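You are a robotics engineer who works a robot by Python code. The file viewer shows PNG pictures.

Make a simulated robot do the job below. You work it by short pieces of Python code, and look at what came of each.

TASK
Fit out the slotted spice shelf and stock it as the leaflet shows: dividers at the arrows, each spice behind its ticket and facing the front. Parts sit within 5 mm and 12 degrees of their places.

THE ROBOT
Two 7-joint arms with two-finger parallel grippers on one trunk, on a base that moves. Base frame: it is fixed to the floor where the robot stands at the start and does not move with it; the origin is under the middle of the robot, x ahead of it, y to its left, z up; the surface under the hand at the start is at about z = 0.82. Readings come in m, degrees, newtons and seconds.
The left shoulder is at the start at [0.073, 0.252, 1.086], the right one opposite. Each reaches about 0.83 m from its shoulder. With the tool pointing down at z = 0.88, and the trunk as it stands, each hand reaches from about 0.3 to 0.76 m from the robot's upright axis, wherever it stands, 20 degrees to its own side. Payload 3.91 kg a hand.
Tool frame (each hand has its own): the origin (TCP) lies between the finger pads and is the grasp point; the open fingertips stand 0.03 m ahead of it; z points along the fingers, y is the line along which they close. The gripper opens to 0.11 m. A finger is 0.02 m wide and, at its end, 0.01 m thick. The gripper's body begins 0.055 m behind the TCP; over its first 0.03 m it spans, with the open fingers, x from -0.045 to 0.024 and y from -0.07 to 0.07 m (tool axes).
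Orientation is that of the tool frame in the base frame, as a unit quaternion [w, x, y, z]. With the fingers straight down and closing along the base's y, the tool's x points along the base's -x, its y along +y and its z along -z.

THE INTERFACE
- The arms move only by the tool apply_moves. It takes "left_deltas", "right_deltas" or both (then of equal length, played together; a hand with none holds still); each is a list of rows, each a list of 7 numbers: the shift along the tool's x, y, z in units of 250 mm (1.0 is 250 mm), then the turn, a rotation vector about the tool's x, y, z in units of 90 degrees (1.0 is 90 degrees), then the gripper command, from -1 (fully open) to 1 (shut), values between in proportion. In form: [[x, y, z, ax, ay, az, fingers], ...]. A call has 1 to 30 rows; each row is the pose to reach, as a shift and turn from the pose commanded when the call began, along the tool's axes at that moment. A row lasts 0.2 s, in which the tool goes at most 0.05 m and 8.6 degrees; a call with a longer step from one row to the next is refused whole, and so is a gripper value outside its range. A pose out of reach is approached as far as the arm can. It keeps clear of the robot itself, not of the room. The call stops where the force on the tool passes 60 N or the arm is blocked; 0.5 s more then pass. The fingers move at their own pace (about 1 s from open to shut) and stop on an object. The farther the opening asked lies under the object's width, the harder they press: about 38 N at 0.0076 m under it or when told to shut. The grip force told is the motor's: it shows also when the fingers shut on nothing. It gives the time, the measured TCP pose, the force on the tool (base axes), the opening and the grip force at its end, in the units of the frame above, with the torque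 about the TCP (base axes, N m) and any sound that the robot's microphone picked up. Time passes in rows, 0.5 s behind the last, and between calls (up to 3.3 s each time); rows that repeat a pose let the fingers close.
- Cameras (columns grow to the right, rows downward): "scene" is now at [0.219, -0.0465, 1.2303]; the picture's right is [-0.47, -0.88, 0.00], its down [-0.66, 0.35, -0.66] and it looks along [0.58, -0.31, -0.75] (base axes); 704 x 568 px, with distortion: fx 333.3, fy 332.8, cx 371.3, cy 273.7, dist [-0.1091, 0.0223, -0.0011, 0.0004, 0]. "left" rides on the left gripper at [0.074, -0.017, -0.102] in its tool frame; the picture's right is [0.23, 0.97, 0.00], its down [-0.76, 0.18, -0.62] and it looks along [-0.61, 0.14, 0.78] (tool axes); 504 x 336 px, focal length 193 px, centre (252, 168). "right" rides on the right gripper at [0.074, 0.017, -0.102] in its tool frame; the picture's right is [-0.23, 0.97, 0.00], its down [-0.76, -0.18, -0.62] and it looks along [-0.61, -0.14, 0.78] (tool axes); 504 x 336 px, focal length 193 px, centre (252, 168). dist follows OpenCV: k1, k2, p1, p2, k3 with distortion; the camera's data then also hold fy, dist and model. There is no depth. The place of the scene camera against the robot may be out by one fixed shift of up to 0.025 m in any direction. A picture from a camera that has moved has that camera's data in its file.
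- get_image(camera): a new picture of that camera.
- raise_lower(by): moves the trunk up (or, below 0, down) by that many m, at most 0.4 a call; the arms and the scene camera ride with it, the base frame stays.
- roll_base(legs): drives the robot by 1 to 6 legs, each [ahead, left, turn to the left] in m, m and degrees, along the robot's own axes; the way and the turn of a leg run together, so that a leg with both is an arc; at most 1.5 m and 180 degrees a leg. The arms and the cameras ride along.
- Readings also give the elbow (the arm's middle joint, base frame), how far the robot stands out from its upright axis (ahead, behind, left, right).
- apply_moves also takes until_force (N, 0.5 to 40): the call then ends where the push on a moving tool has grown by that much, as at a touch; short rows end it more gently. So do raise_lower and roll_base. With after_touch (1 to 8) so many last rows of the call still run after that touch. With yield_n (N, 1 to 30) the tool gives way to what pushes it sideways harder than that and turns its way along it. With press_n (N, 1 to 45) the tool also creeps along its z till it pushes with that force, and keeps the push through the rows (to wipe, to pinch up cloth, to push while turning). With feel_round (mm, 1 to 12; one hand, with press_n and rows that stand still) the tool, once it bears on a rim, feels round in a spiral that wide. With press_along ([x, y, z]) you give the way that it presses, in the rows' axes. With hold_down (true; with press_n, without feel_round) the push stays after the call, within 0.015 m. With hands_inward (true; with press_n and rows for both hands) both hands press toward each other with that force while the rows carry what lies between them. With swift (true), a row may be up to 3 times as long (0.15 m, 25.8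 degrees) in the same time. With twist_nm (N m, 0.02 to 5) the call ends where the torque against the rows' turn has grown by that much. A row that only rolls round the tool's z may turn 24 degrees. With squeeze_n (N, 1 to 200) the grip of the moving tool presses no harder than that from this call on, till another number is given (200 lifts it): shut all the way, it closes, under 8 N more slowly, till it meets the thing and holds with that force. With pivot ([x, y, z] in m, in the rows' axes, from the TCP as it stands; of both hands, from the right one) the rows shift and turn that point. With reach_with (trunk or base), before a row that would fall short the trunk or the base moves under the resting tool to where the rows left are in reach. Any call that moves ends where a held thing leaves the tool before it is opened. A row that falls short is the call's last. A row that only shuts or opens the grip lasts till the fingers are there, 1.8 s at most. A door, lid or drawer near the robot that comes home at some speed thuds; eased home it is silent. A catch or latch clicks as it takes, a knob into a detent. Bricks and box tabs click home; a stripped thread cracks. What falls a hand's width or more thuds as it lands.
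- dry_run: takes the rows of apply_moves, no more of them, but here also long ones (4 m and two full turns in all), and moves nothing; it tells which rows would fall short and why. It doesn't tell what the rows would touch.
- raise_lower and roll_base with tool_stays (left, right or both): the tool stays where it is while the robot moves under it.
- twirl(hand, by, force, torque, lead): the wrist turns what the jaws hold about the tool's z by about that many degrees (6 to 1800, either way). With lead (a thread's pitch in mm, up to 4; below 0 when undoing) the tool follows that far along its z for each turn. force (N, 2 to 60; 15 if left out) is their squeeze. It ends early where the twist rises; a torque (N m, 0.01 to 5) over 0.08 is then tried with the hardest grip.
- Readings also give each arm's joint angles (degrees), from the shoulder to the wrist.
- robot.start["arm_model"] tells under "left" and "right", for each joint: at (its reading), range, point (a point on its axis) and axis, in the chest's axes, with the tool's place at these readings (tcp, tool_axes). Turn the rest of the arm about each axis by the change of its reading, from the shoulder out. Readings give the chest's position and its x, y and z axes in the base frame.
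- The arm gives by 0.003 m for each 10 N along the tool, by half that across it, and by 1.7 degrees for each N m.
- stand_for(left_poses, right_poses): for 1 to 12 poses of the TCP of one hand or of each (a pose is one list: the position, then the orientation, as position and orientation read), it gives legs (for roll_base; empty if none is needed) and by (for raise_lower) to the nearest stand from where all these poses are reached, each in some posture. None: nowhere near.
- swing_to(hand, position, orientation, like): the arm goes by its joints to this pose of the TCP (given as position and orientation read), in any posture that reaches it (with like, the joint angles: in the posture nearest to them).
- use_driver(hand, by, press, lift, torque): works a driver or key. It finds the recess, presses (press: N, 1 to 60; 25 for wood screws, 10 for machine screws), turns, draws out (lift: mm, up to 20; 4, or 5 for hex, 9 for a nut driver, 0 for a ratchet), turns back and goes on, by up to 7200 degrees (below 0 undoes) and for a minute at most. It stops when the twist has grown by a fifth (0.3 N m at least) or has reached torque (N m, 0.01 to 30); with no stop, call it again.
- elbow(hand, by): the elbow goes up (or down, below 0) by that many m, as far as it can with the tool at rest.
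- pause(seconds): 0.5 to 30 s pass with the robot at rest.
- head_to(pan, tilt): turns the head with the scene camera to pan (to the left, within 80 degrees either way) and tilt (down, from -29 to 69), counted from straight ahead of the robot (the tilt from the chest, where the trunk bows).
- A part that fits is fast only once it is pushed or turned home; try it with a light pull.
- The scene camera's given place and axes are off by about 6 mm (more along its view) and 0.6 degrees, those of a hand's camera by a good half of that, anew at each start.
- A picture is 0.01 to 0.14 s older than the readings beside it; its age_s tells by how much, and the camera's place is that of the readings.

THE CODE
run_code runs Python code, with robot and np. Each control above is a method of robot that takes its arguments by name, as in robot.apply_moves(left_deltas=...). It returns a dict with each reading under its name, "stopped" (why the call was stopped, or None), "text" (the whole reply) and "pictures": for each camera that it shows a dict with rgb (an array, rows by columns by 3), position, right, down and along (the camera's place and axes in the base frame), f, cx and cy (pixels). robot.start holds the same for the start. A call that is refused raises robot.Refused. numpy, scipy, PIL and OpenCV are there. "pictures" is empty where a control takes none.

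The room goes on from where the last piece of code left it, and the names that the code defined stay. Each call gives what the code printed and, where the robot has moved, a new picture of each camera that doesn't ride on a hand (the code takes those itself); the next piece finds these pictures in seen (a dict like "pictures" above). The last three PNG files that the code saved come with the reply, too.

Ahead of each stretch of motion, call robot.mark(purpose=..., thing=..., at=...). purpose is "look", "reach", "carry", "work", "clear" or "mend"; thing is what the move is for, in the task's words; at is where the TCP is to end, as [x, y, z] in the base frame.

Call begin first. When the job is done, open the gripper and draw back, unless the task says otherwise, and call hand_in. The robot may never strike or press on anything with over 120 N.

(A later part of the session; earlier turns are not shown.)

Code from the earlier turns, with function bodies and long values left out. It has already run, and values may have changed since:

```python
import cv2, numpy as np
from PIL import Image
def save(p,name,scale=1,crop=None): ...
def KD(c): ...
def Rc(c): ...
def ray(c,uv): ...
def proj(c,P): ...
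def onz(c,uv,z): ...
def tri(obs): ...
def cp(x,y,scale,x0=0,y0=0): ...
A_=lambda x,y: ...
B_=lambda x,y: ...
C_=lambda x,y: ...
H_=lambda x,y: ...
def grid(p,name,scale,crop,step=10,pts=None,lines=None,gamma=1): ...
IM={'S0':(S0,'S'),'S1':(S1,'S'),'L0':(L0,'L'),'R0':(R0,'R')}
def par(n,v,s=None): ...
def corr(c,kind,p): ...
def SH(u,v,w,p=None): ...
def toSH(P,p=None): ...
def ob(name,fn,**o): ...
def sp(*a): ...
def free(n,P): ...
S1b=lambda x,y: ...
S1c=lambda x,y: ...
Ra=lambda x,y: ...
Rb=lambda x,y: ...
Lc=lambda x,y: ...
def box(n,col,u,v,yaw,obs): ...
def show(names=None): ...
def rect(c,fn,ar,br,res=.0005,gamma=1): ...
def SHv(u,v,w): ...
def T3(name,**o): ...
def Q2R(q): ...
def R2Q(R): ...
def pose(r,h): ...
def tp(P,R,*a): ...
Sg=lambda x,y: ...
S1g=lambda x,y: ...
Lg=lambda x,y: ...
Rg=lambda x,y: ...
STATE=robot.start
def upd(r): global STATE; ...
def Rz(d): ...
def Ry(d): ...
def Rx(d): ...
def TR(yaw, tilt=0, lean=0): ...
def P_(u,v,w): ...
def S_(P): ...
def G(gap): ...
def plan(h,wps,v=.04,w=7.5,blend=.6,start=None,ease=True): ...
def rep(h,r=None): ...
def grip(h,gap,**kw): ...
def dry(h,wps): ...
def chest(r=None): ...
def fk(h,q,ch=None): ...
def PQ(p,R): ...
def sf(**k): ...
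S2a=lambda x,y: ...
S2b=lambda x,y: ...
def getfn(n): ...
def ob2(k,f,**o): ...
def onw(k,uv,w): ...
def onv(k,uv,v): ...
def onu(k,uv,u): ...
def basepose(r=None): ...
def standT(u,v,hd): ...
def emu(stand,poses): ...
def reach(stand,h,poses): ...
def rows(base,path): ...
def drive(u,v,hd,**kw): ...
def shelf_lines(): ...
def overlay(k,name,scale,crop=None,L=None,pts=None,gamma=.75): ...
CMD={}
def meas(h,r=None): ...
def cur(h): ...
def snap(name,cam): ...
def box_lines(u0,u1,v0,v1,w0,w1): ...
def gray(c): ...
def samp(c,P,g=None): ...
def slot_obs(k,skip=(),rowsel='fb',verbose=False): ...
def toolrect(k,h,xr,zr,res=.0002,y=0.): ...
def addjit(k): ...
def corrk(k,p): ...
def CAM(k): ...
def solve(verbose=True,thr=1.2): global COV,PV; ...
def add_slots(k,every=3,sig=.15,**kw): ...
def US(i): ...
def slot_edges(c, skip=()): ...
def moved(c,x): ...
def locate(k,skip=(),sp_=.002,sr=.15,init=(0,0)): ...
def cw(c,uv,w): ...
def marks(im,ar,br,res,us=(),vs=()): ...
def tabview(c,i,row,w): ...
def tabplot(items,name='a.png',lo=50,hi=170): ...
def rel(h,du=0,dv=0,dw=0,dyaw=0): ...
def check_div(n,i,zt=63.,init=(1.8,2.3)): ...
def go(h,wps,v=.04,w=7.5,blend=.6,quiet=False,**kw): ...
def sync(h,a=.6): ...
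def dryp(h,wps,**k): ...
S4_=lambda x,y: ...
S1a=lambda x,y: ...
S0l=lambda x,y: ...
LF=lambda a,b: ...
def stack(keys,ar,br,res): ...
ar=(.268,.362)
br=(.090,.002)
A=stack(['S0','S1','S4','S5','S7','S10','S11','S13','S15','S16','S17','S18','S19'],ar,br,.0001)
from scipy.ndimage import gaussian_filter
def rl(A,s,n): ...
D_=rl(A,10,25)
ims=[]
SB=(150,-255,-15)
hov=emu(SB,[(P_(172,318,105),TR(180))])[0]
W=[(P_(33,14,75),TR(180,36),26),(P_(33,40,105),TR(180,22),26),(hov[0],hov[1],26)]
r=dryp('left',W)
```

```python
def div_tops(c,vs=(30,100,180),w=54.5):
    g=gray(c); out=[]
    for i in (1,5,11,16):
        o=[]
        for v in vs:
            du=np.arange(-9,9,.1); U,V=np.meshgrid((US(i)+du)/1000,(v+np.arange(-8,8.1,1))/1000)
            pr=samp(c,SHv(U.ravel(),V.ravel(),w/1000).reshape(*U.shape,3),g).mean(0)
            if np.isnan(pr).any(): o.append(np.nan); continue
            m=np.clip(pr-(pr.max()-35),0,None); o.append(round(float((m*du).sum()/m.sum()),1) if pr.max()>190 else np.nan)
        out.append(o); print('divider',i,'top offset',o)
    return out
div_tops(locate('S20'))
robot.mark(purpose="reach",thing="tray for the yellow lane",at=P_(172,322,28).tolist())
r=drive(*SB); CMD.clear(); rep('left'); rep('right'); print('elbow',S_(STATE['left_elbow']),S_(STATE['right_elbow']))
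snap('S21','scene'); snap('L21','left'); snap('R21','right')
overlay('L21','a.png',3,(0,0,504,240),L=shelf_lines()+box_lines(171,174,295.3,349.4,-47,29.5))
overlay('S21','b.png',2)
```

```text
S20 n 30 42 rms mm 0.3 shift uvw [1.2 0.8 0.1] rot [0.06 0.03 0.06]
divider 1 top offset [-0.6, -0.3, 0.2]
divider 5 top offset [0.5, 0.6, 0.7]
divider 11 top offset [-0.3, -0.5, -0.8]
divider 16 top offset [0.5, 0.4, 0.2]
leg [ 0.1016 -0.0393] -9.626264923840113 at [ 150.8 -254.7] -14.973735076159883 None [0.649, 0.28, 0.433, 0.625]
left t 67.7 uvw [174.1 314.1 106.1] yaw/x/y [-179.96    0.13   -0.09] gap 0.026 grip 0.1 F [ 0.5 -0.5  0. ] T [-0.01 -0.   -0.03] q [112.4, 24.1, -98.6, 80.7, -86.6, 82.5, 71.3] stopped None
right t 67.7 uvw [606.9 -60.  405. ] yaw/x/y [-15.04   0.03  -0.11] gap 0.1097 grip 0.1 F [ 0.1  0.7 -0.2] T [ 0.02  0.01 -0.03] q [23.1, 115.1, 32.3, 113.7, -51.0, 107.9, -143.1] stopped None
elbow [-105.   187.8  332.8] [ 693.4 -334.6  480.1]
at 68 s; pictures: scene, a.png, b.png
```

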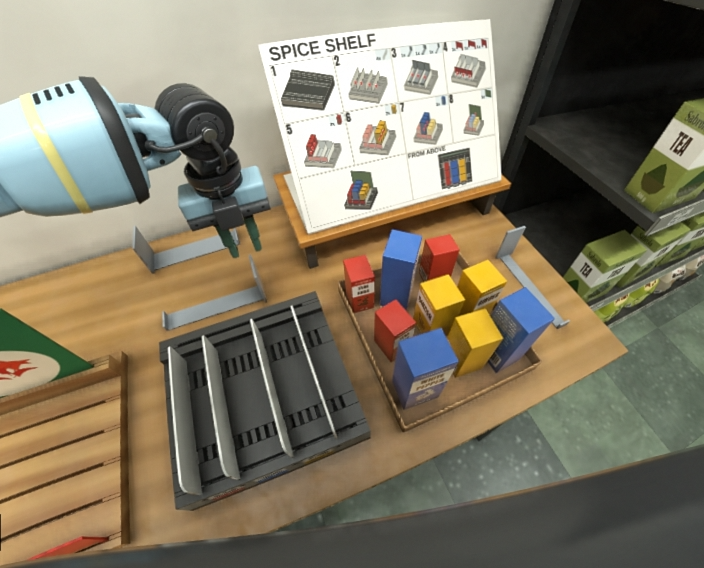

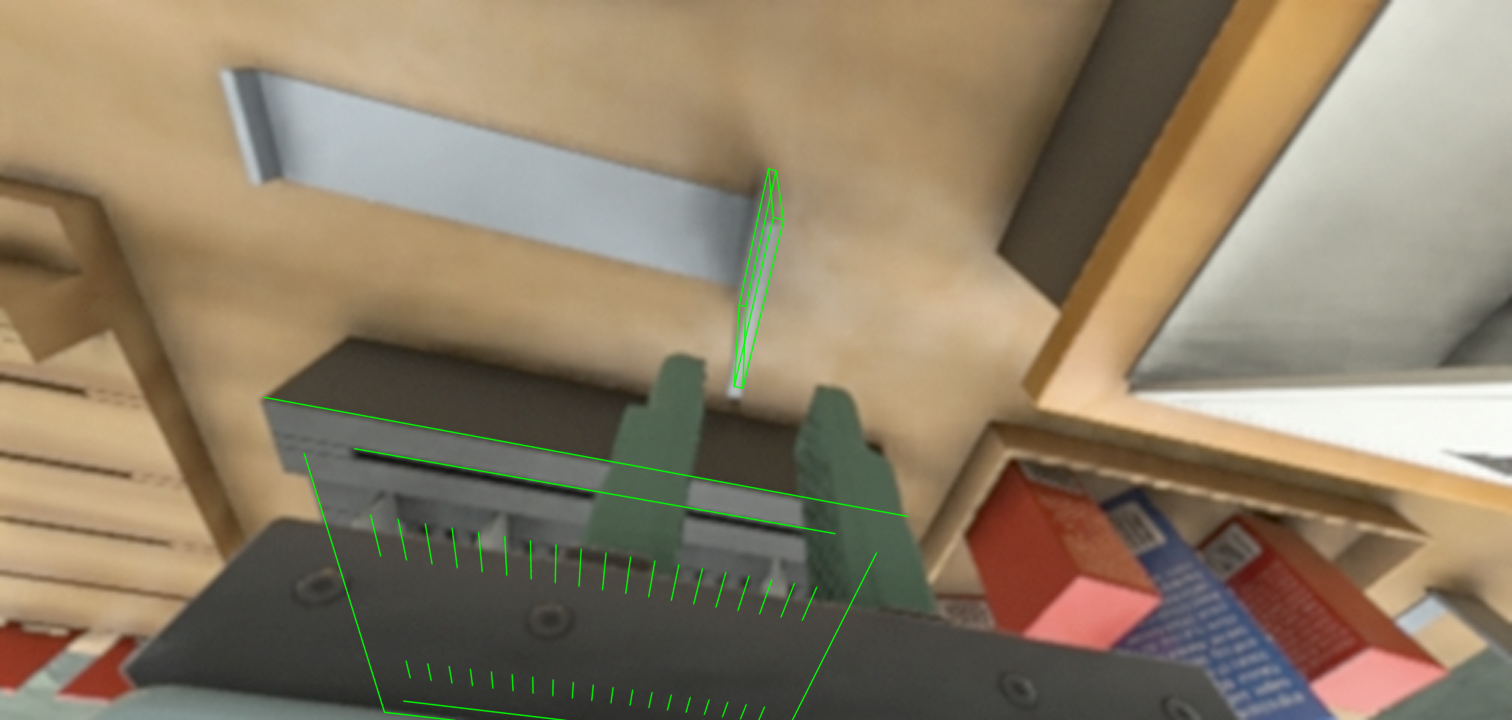

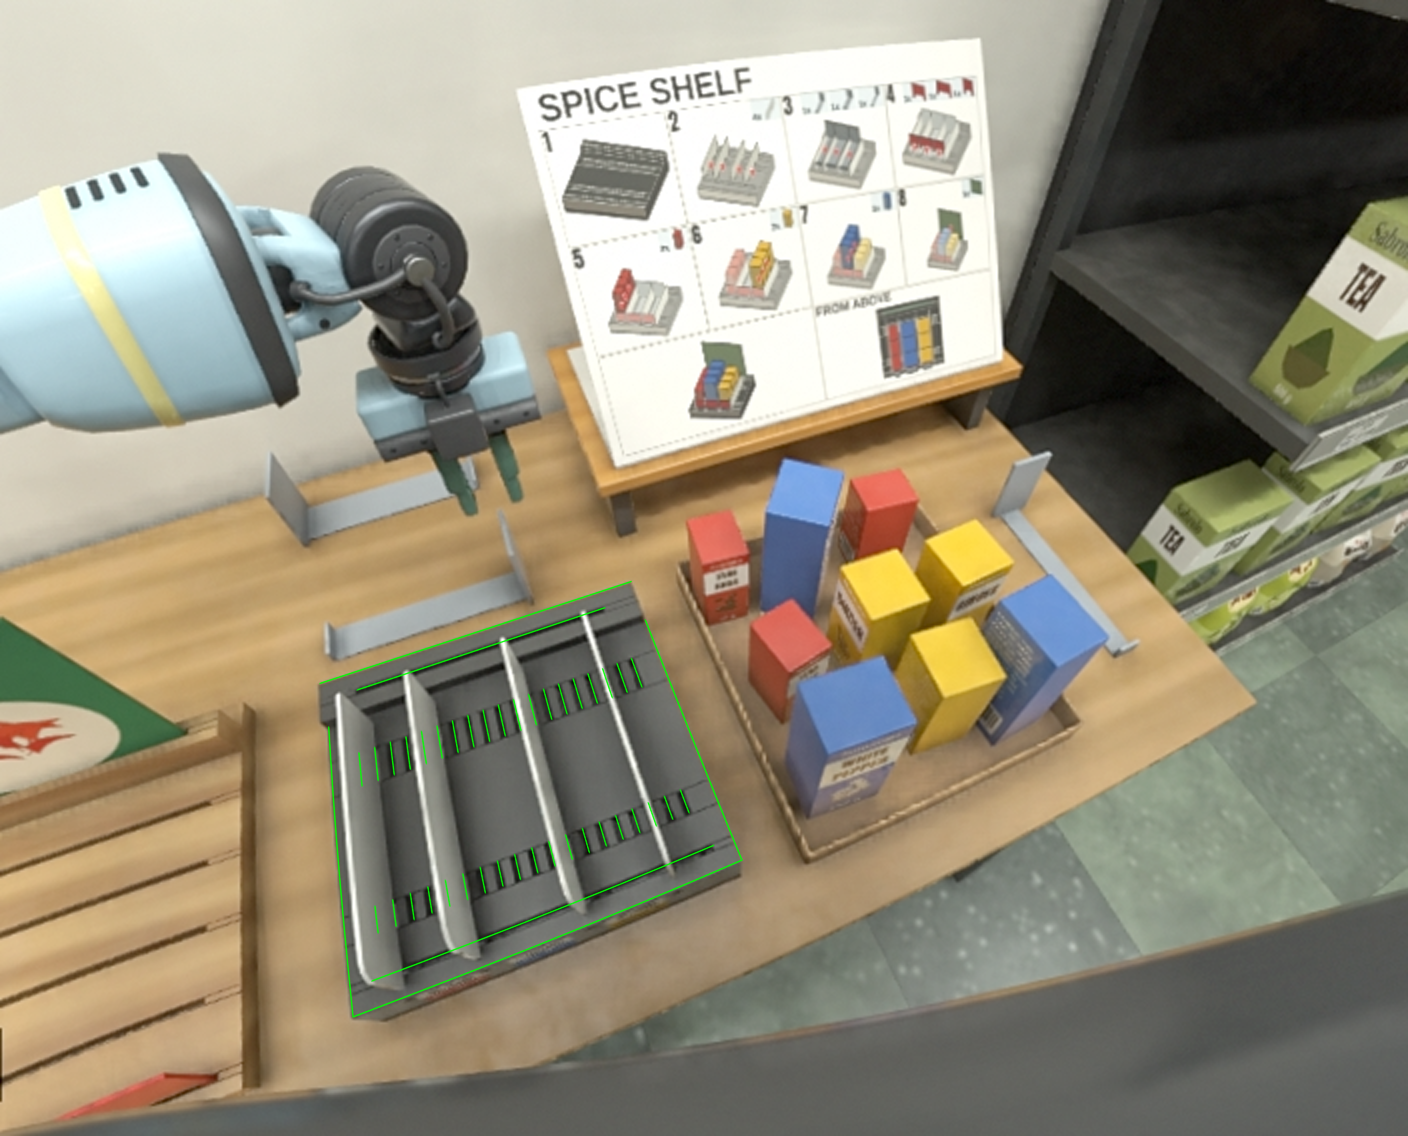

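```python
def topview(c,ur,vr,w,res=.25,step=10,gamma=.8):
    im=rect(c,lambda a,b:SHv(a/1000,b/1000,w/1000),ur,(vr[1],vr[0]),res,gamma).copy()
    for u in range(int(np.ceil(ur[0]/step))*step,int(ur[1]),step):
        x=int((u-ur[0])/res); cv2.line(im,(x,0),(x,8),(255,0,0),1)
        if u%(2*step)==0: cv2.putText(im,str(u),(x-12,22),0,.42,(200,0,0),1)
        for v in range(int(np.ceil(vr[0]/step))*step,int(vr[1]),step): cv2.circle(im,(x,int((vr[1]-v)/res)),1,(255,0,0),-1)
    for v in range(int(np.ceil(vr[0]/step))*step,int(vr[1]),step):
        y=int((vr[1]-v)/res); cv2.line(im,(0,y),(8,y),(255,0,0),1); cv2.putText(im,str(v),(10,y+4),0,.42,(200,0,0),1)
    return im
s=locate('S21'); c=CAM('L21')
Image.fromarray(np.vstack([topview(c,(-40,200),(280,360),-45.3,.2),topview(s,(-40,200),(280,360),-45.3,.2),topview(s,(-60,180),(440,540),-45.3,.2)])).save('a.png')
Image.fromarray(np.hstack([topview(c,(150,195),(280,360),29.5,.12),topview(s,(150,195),(280,360),29.5,.12),topview(s,(-60,-15),(448,528),29.5,.12)])).save('b.png')
```

```text
S21 n 22 30 rms mm 0.3 shift uvw [ 1.3  2.  -0.2] rot [0.08 0.07 0.01]
at 68 s; pictures: a.png, b.png
```

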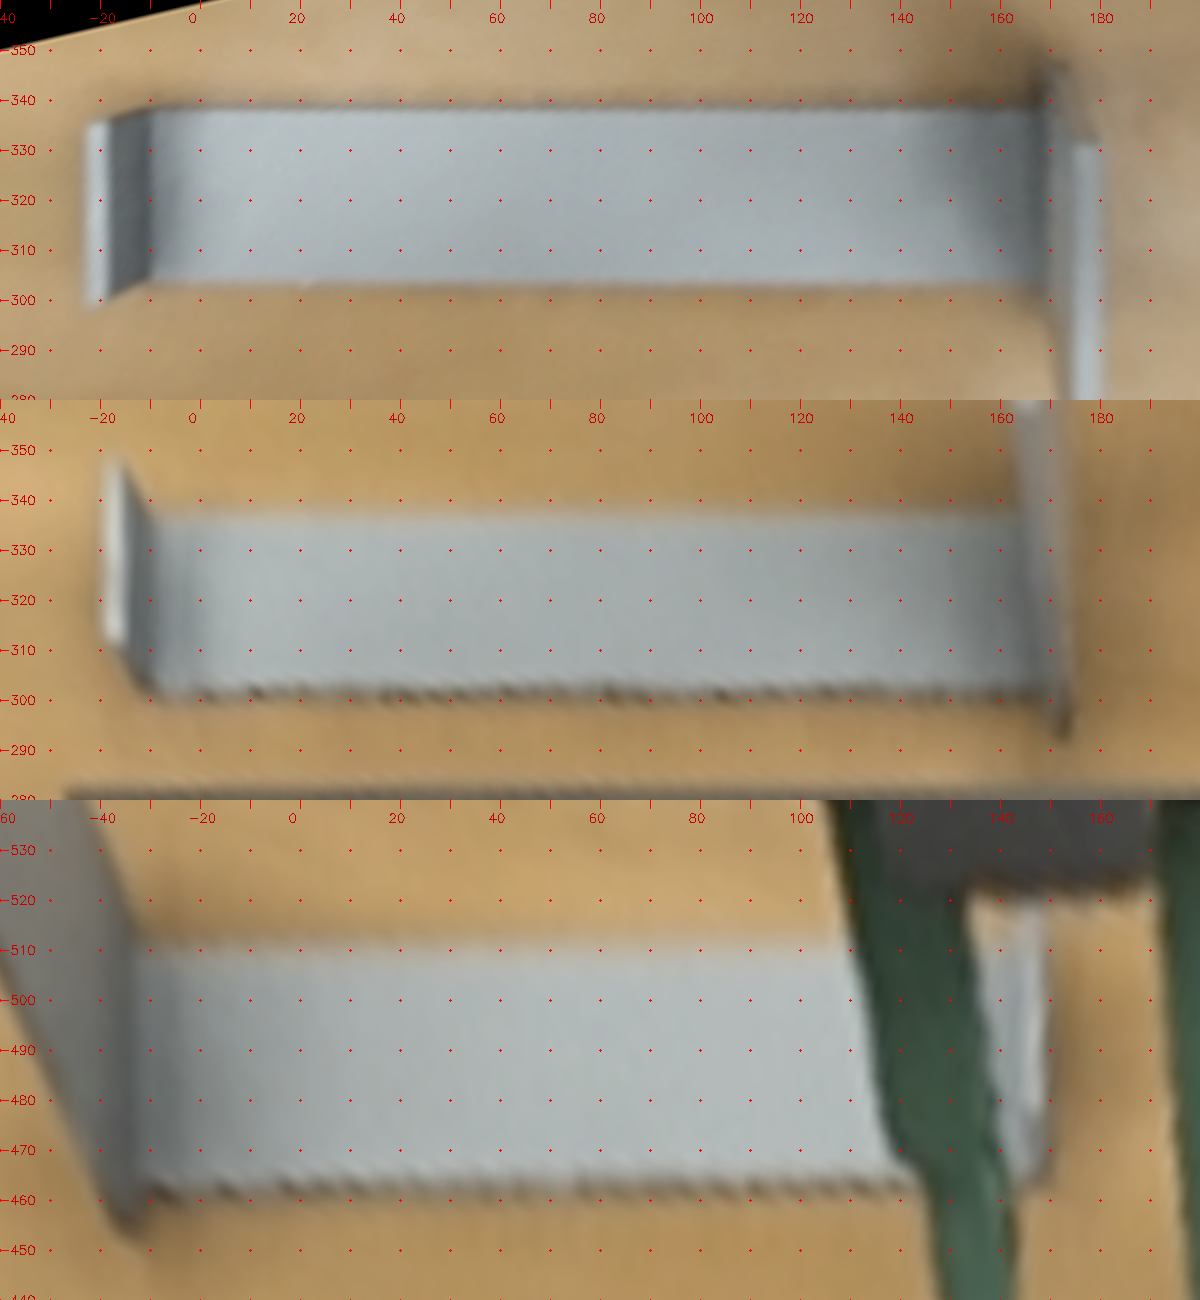

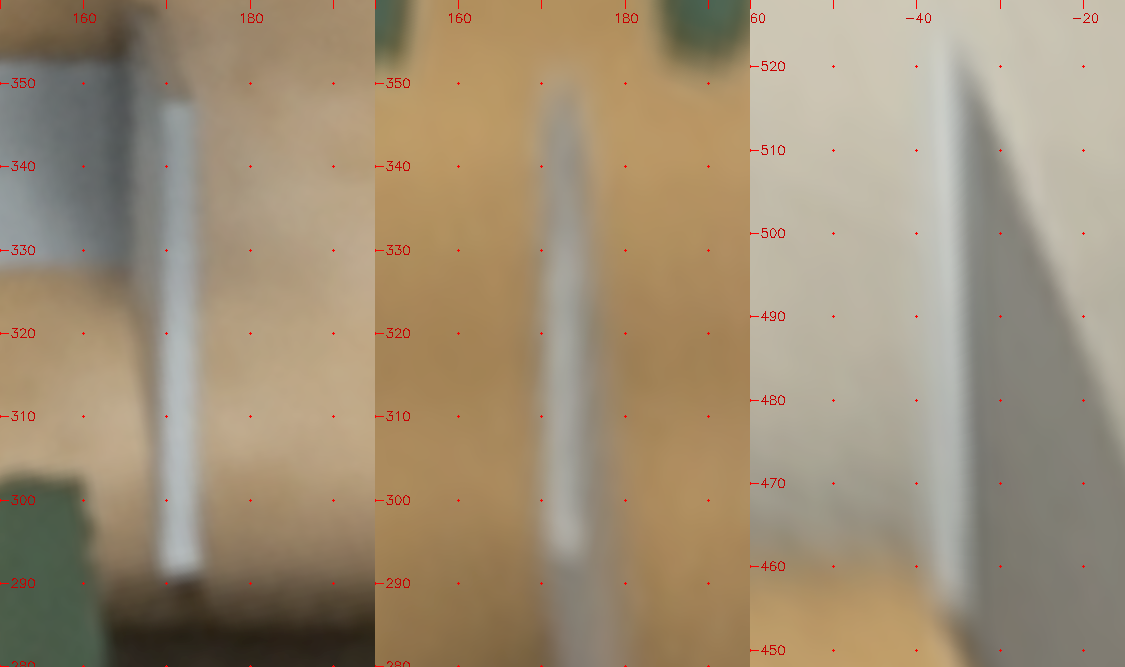

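```python
UY=(US(11)+US(16))/2; UB=(US(5)+US(11))/2; UR=(US(1)+US(5))/2; VT=178.2; print(UR,UB,UY)
W1=[(P_(171.6,320,75),TR(180),24),(P_(171.6,320,30),TR(180),22,.022)]
W2=[(P_(171.6,320,55),TR(180),0,.02),(P_(172,316,150),TR(182)),(P_(UY,VT+4,152),TR(268)),(P_(UY,VT,139),TR(270),None,.015)]
r=dry('left',W1+W2+[(P_(UY,VT,75),TR(270))])
if 'every row' in r['text']:
    go('left',W1)
    grip('left',0); gTA=S_(meas('left')[0])
    robot.mark(purpose="carry",thing="tray for the yellow lane",at=P_(UY,VT,77.3).tolist())
    go('left',W2)
    snap('S22','scene'); snap('L22','left')
    overlay('L22','a.png',3,(0,0,504,240))
    grid(IM['S22'][0],'b.png',5,(170,230,410,490),gamma=.8)
```

```text
57.72069867705528 118.08758532514156 184.49116063803646
every row is in reach
left t 68.8 uvw [172.8 320.7  29.1] yaw/x/y [179.93   0.15  -0.21] gap 0.023 grip 0.0 F [-0.2 -0.8  0.4] T [0.01 0.   0.02] q [105.4, 22.7, -101.0, 76.4, -91.2, 76.3, 69.4] stopped None
    ["left joints allow a turn about the tool's z of: [240.0, -100.0]"]
   fk [171.6 320.6  29.6] cmd [171.6 320.   30. ]
left t 69.4 uvw [172.7 320.7  29.2] yaw/x/y [179.93   0.13  -0.09] gap 0.0 grip 29.9 F [-0.5  0.2 -0.4] T [0.01 0.01 0.  ] q [105.4, 22.7, -101.0, 76.5, -91.2, 76.3, 69.4] stopped None
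    ["left joints allow a turn about the tool's z of: [240.0, -100.0]"]
left t 73.9 uvw [185.2 179.  139.4] yaw/x/y [-90.04   0.03  -0.16] gap 0.0 grip 29.8 F [0.4 0.1 0.1] T [ 0.01 -0.01 -0.01] q [150.5, 10.4, -137.1, 109.5, -54.2, 48.2, 172.9] stopped None
    ["left joints allow a turn about the tool's z of: [350.0, -10.0]"]
   fk [185.2 178.7 140.8] cmd [184.5 178.2 139. ]
at 74 s; pictures: scene, a.png, b.png
```

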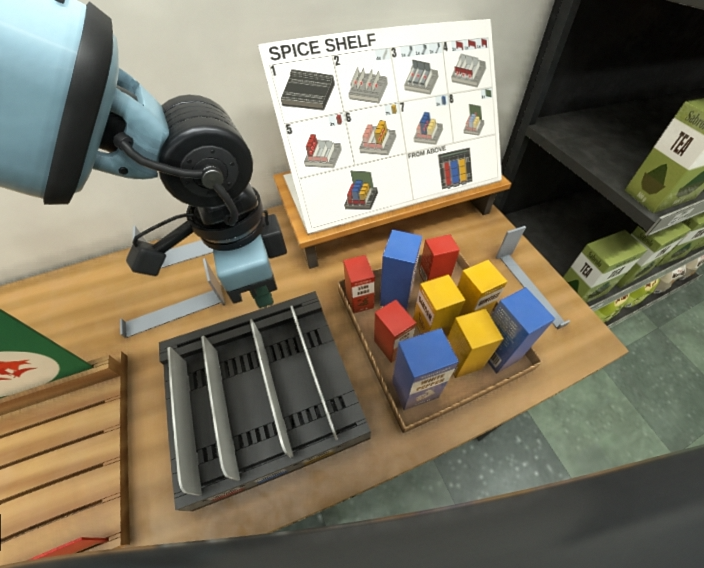

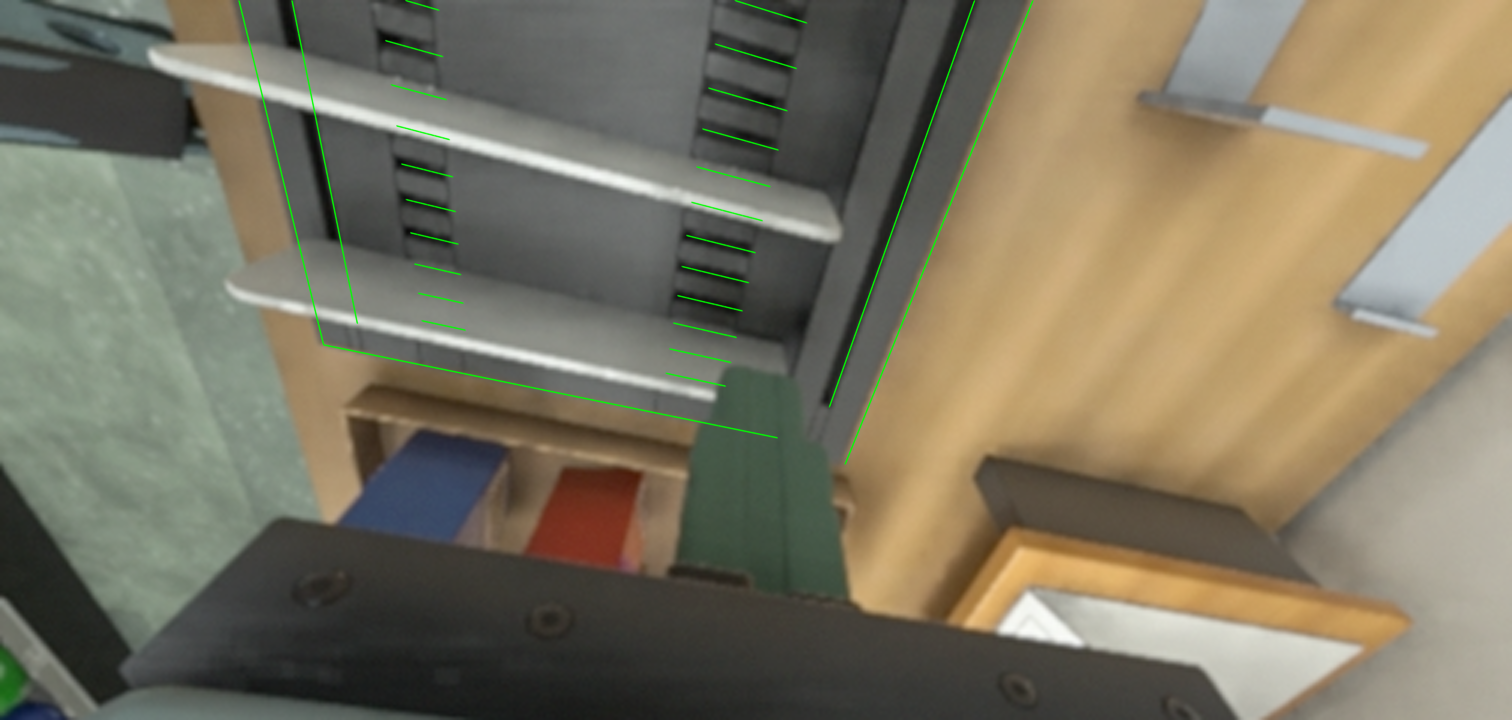

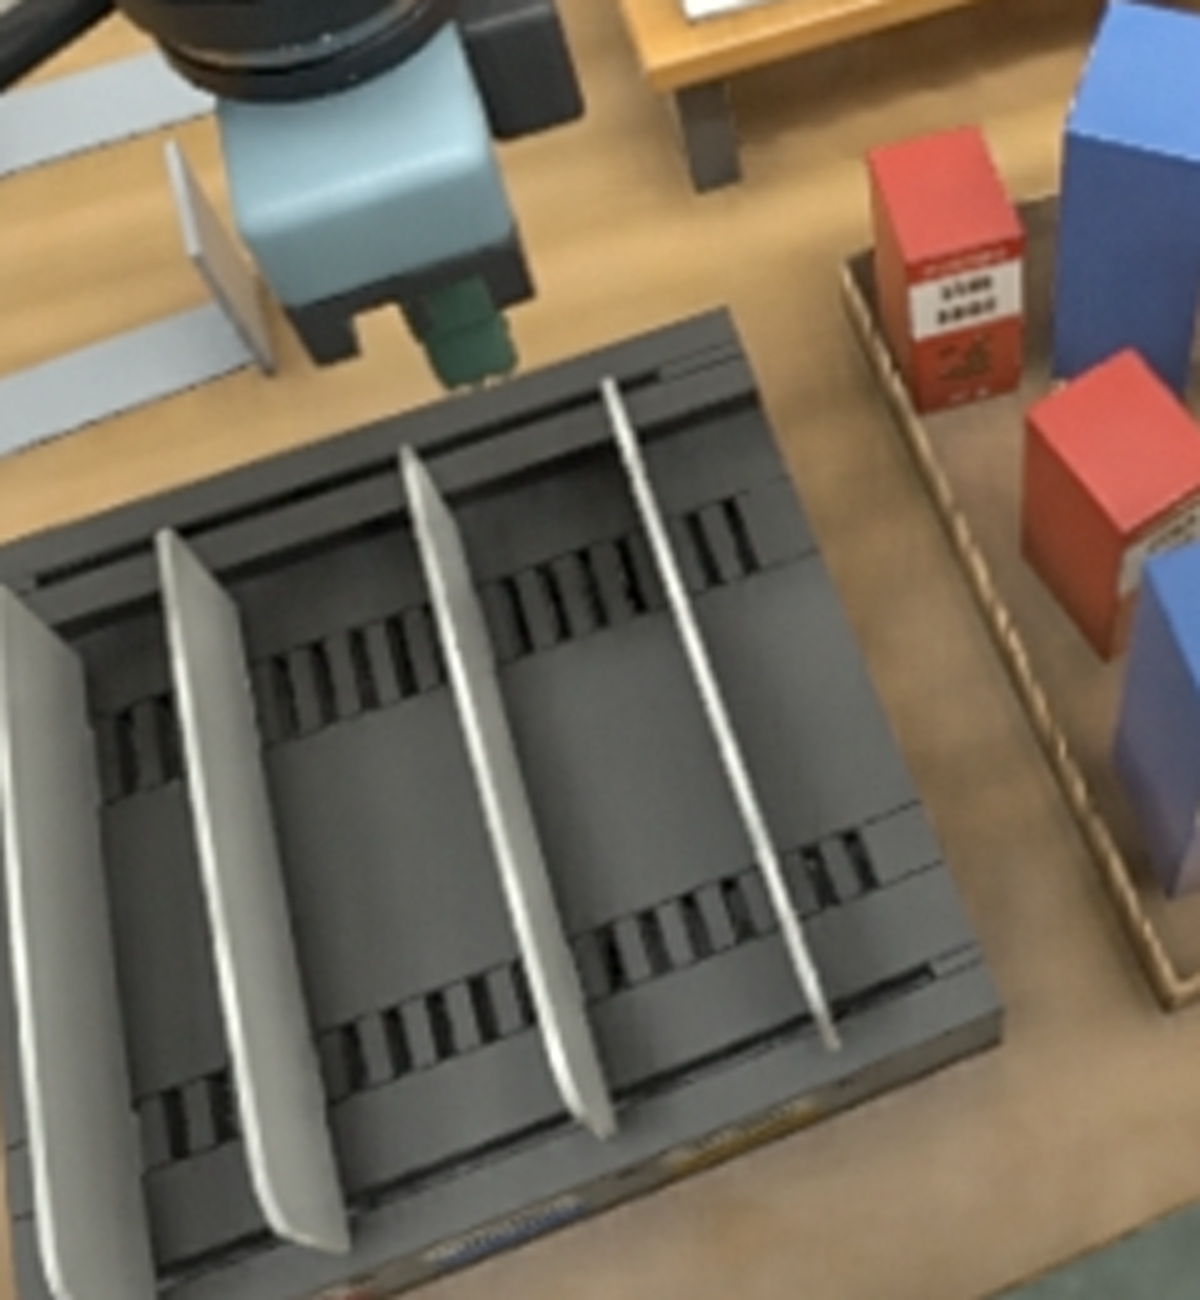

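```python
s=locate('S22'); c=locate('L22',init=(0,0))
Image.fromarray(np.vstack([topview(s,(-100,160),(270,370),-45.3,.2),topview(c,(-100,160),(270,370),-45.3,.2)])).save('a.png')
Image.fromarray(np.hstack([topview(c,(90,140),(280,365),30,.12),topview(s,(90,140),(280,365),30,.12)])).save('b.png')
print(STATE['text'])
```

```text
S22 n 26 34 rms mm 0.36 shift uvw [ 1.5  1.9 -0.4] rot [0.11 0.04 0.08]
L22 n 11 16 rms mm 0.22 shift uvw [ 0.4  2.  -1.2] rot [0.01 0.03 0.01]
t: 73.9
left_position: [0.5081, -0.271, 1.0088]
left_orientation: [0.001, 0.814, 0.581, -0.001]
left_ft_force: [0.0, -0.4, 0.1]
left_ft_torque: [-0.01, -0.01, -0.01]
left_finger_gap: 0.0
left_grasp_force: 29.8
left_joint angles: [150.5, 10.4, -137.1, 109.5, -54.2, 48.2, 172.9]
left_elbow: [0.5351, -0.0285, 1.3871]
right_position: [0.1453, -0.5943, 1.2754]
right_orientation: [0.001, 0.292, 0.956, 0.0]
right_ft_force: [-0.1, -0.3, -0.2]
right_ft_torque: [0.02, 0.0, -0.03]
right_finger_gap: 0.1097
right_grasp_force: 0.0
right_joint angles: [23.2, 115.2, 32.2, 113.7, -50.9, 107.8, -143.1]
right_elbow: [-0.1405, -0.5847, 1.3493]
left joints allow a turn about the tool's z of: [350.0, -10.0]
trunk travel left (down, up): [-0.452, 0.063]
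robot x, y, heading: [0.1092, -0.098, -33.9]
stands out: [0.488, 0.28, 0.36, 0.625]
chest position: [0.1329, -0.1118, 1.2017]
chest axes: [[0.7773, -0.524, -0.3482], [0.5589, 0.8292, 0.0001], [0.2887, -0.1947, 0.9374]]
head pan, tilt: [-7.9, 52.0]
at 74 s; pictures: a.png, b.png
```

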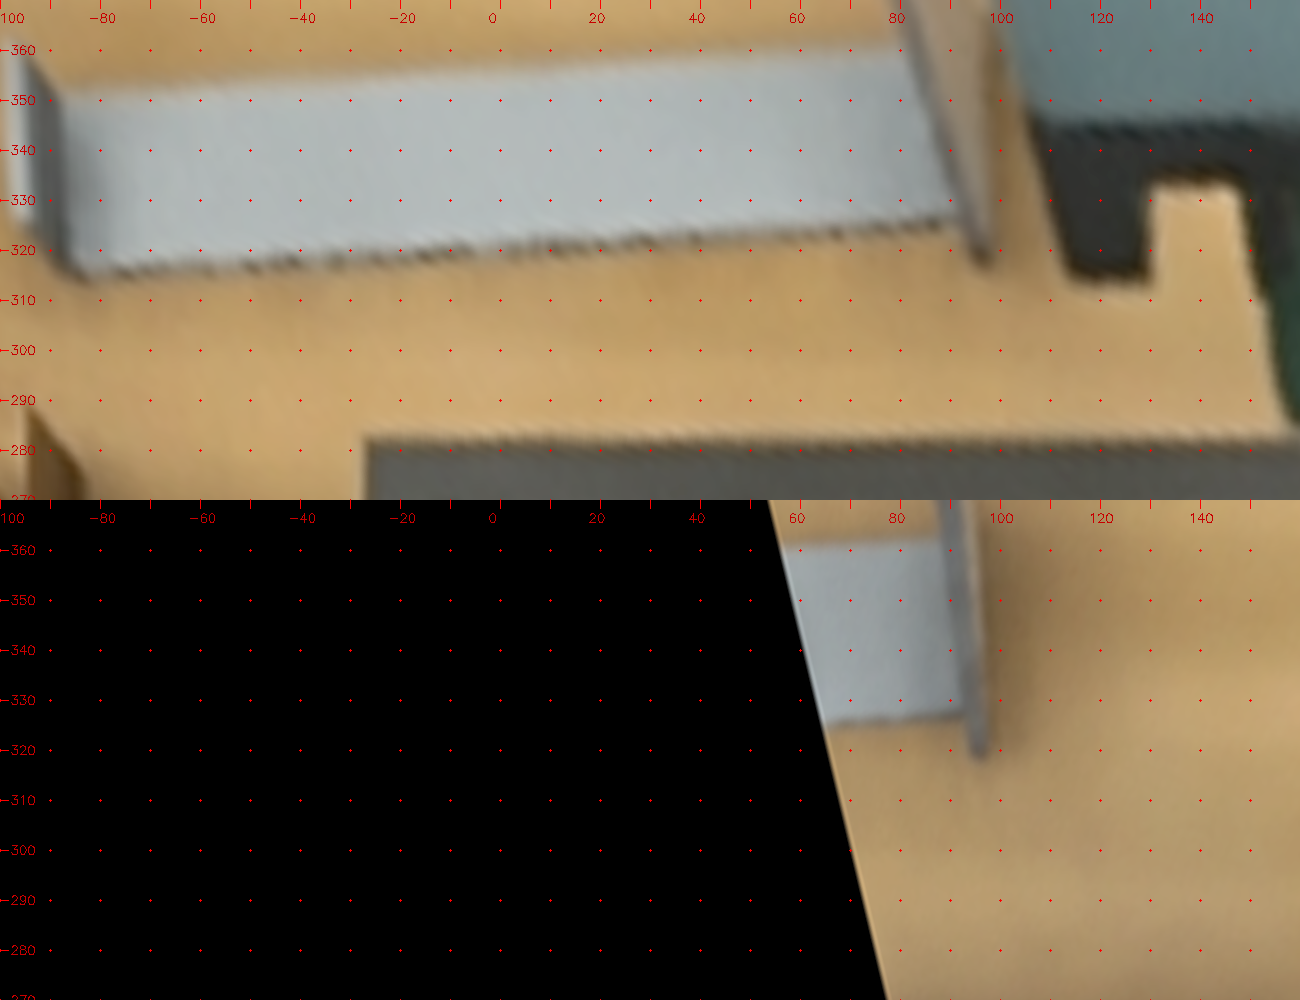

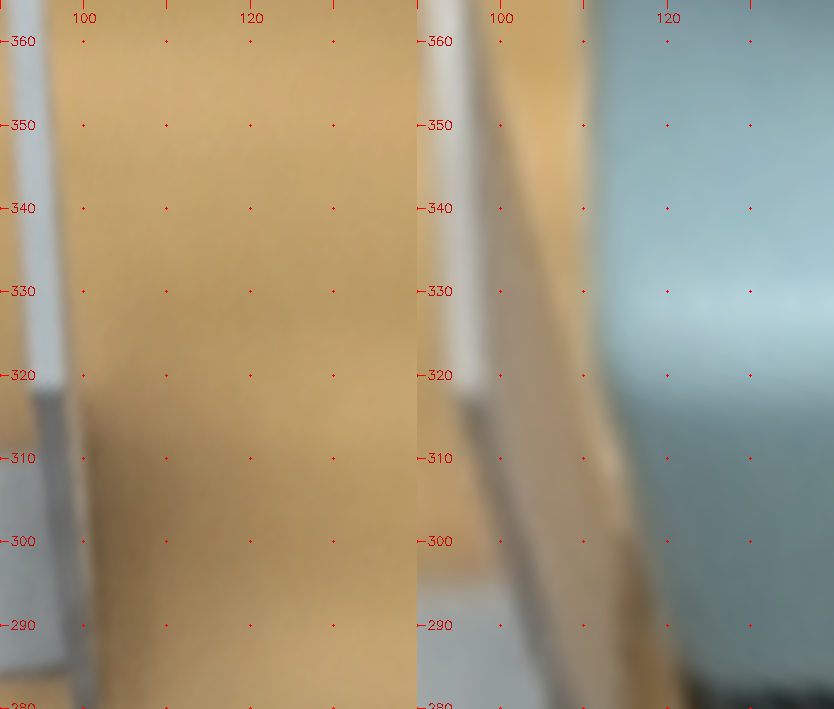

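```python
robot.mark(purpose="mend",thing="tray for the yellow lane",at=P_(94.3,345,44).tolist())
sync('left')
W1=[(P_(140,260,135),TR(185),50),(P_(96,342,100),TR(97),72),(P_(94.3,345,78),TR(93.6),72,.02)]
r=dryp('left',W1)
if 'every row' in r['text']:
    go('left',W1)
    snap('S23','scene'); snap('L23','left')
    c=CAM('L23')
    grid(IM['L23'][0],'a.png',3,(0,0,504,240))
    Image.fromarray(np.hstack([topview(c,(70,120),(305,385),30,.12),topview(c,(-100,120),(280,400),-45.3,.18)[:667]])).save('b.png')
```

```text
26 rows: every row is in reach
left t 79.5 uvw [ 95.3 345.2  77. ] yaw/x/y [93.49  0.32  0.04] gap 0.0721 grip 0.0 F [ 0.  -0.4 -0.4] T [-0.03  0.02  0.  ] q [120.8, 30.9, -117.1, 81.8, -77.1, 70.2, -25.0] stopped None
    ["left joints allow a turn about the tool's z of: [140.0, -200.0]"]
   fk [ 94.5 344.6  78.5] cmd [ 94.3 345.   78. ]
at 80 s; pictures: scene, a.png, b.png
```

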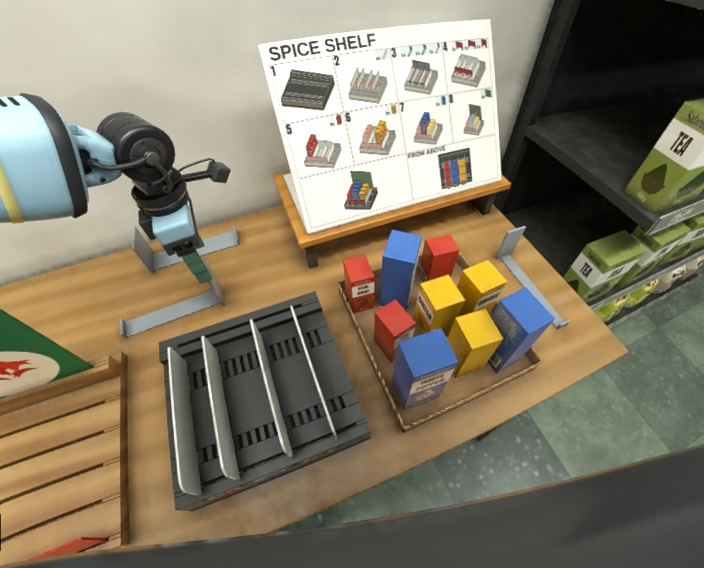

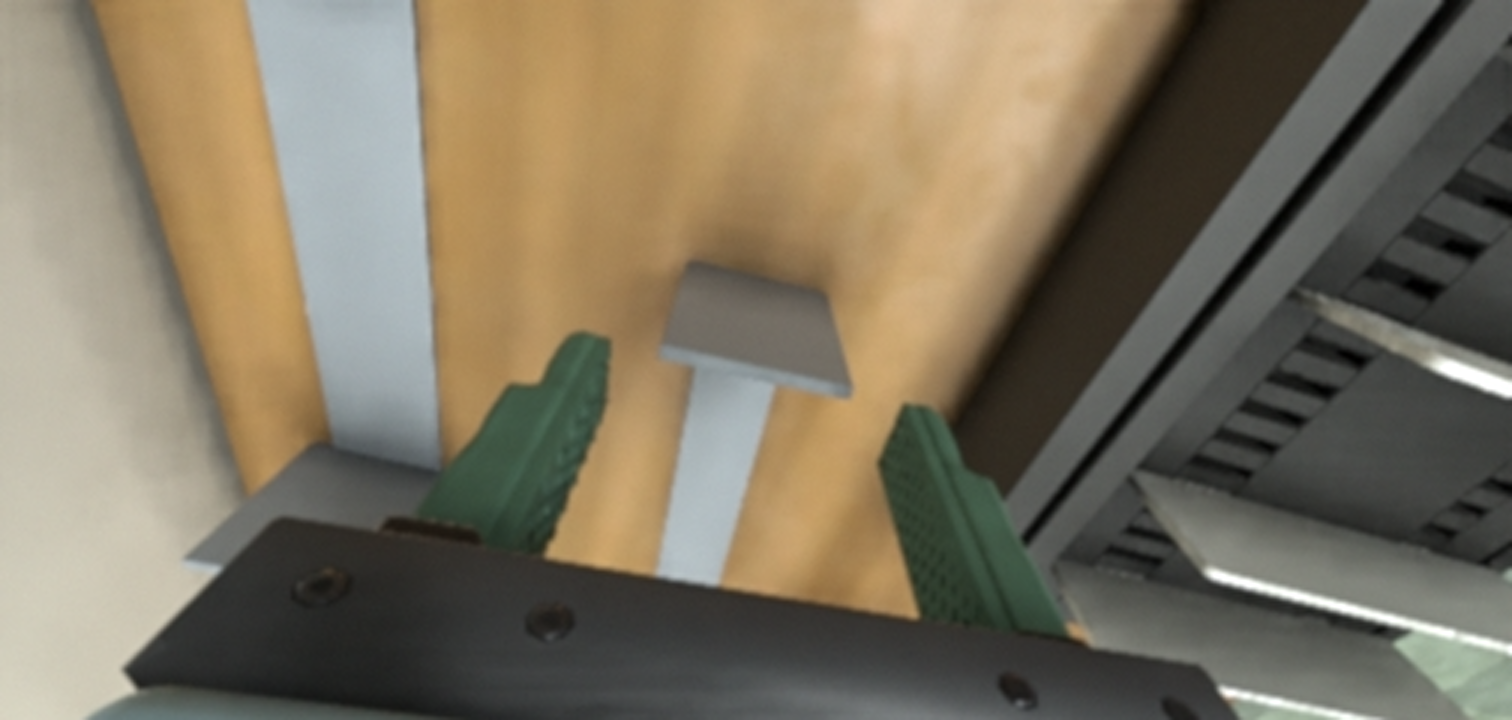

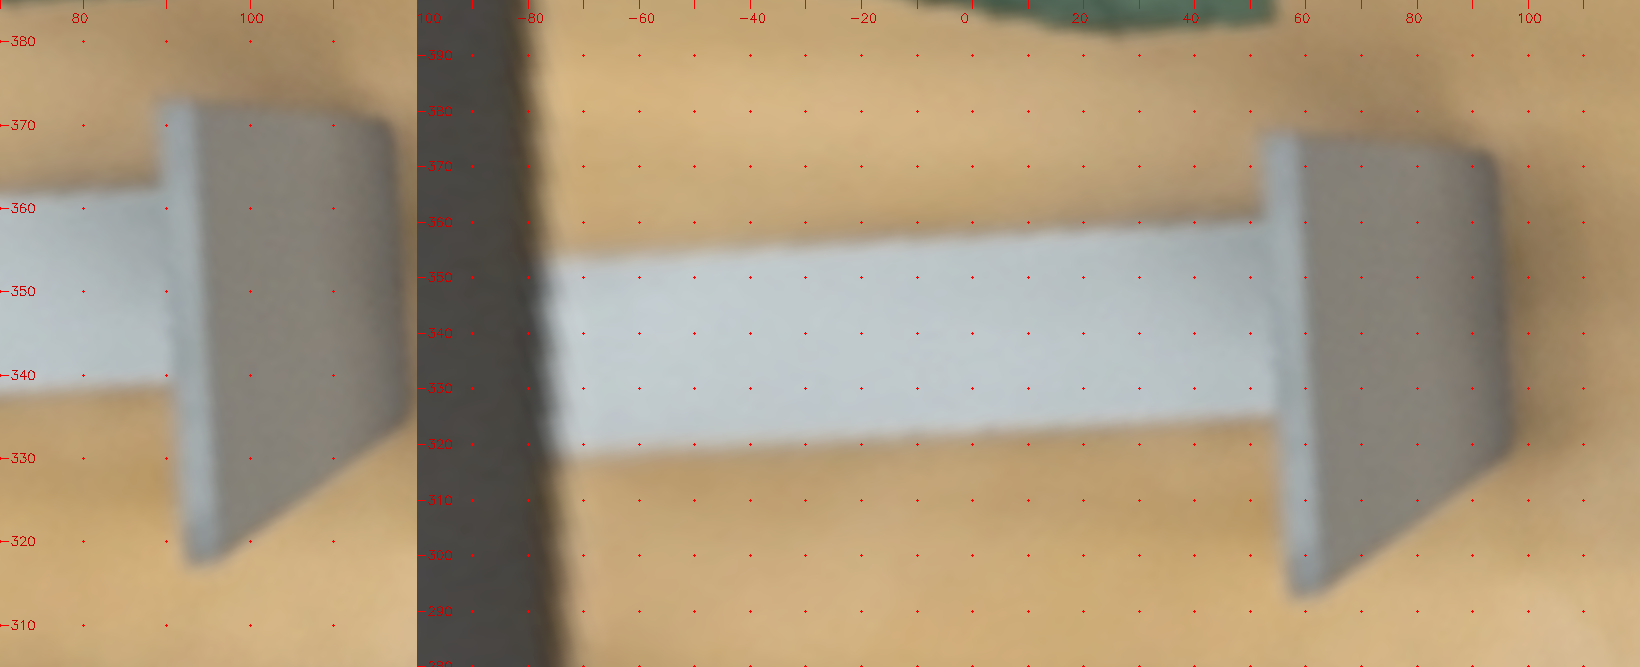

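```python
sync('left')
go('left',[(P_(93.8,345,45),TR(93.4),64)],v=.016)
grip('left',0,squeeze_n=16); gTA=S_(meas('left')[0])
snap('S24','scene'); snap('L24','left')
grid(IM['L24'][0],'a.png',3,(0,0,504,240))
```

```text
left t 80.6 uvw [ 92.3 346.5  44. ] yaw/x/y [93.49  0.25 -0.05] gap 0.065 grip 0.1 F [ 0.1  0.1 -0.5] T [-0.02  0.02  0.03] q [117.2, 30.3, -117.9, 80.3, -79.1, 67.3, -25.1] stopped None
    ["left joints allow a turn about the tool's z of: [140.0, -200.0]"]
   fk [ 92.1 345.1  43.5] cmd [ 93.8 345.   45. ]
left t 81.6 uvw [ 92.6 347.1  44.2] yaw/x/y [93.49 -0.3   0.37] gap 0.0548 grip 13.2 F [-1.2 -0.7  0.5] T [-0.04 -0.01  0.02] q [117.3, 30.5, -117.9, 80.6, -79.5, 66.8, -24.8] stopped None
    ["left joints allow a turn about the tool's z of: [140.0, -200.0]"]
at 82 s; pictures: scene, a.png
```

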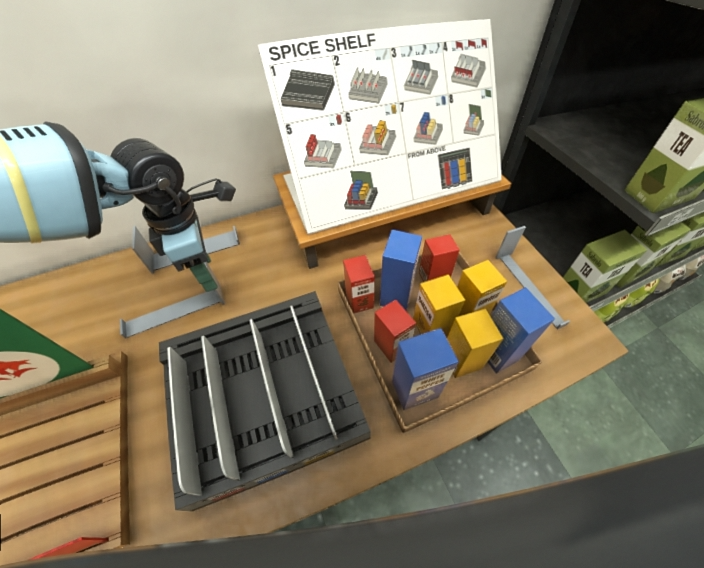

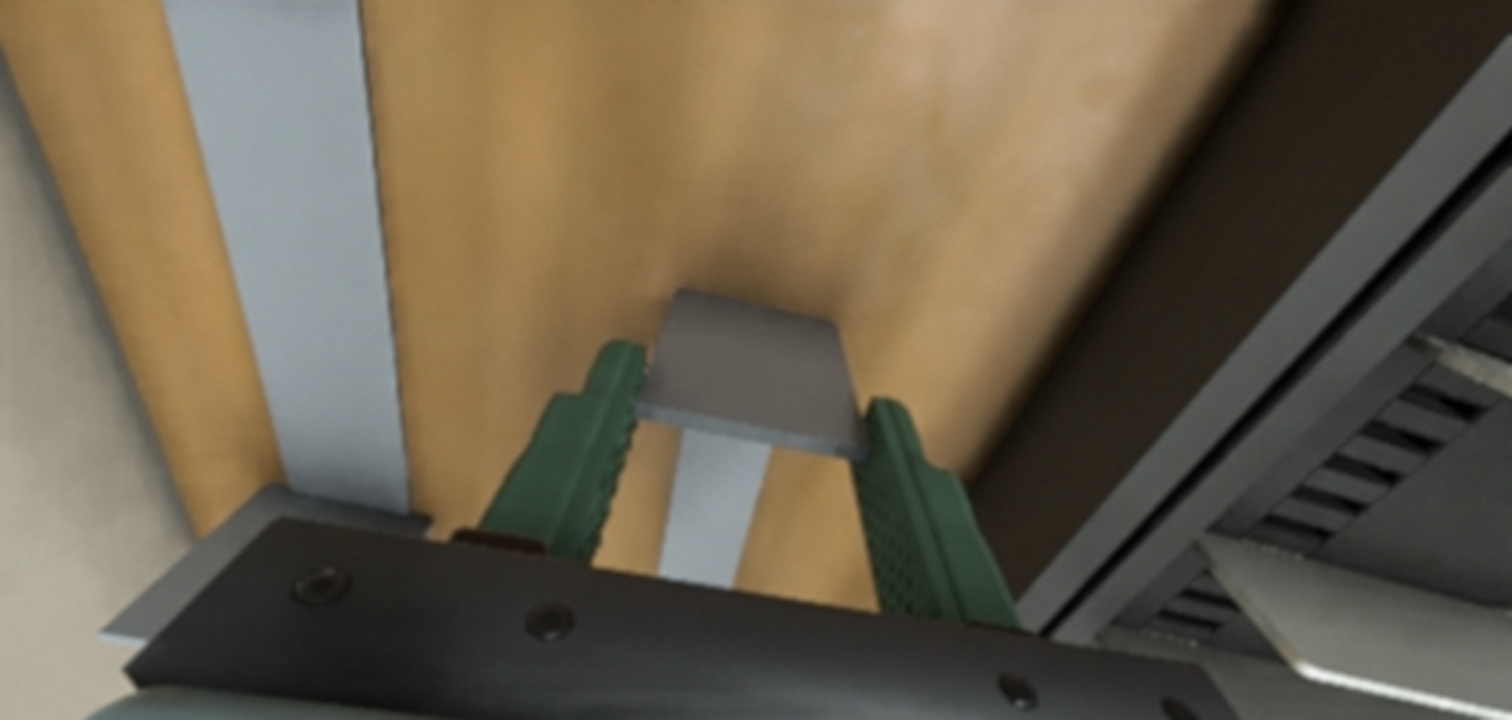

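```python
robot.mark(purpose="carry",thing="tray for the yellow lane",at=P_(UY,VT-1.2,91.3).tolist())
W2=[(P_(93.8,345,65),TR(93.4),0,.018),(P_(100,340,166),TR(95)),(P_(UY-3,VT+4,166),TR(178)),(P_(UY,VT-1.2,154),TR(180),None,.015)]
go('left',W2,v=.035,w=7)
snap('S25','scene'); snap('L25','left')
s=locate('S25'); c=locate('L25',init=(1,2))
overlay('L25','a.png',4,(80,0,440,230))
grid(IM['S25'][0],'b.png',5,(170,230,410,490),gamma=.8)
```

```text
left t 85.6 uvw [183.  176.2 152.7] yaw/x/y [179.93   0.06   0.36] gap 0.0544 grip 12.8 F [-0.2 -0.9 -0.4] T [ 0.03 -0.01  0.  ] q [141.3, 20.3, -121.6, 110.3, -67.9, 63.5, 91.8] stopped None
    ["left joints allow a turn about the tool's z of: [270.0, -100.0]"]
   fk [184.2 175.8 151.3] cmd [184.5 177.  154. ]
S25 n 16 22 rms mm 0.28 shift uvw [ 1.   1.7 -0.2] rot [0.03 0.05 0.01]
L25 n 13 14 rms mm 0.35 shift uvw [ 0.9  2.5 -0.7] rot [-0.08  0.05  0.15]
at 86 s; pictures: scene, a.png, b.png
```

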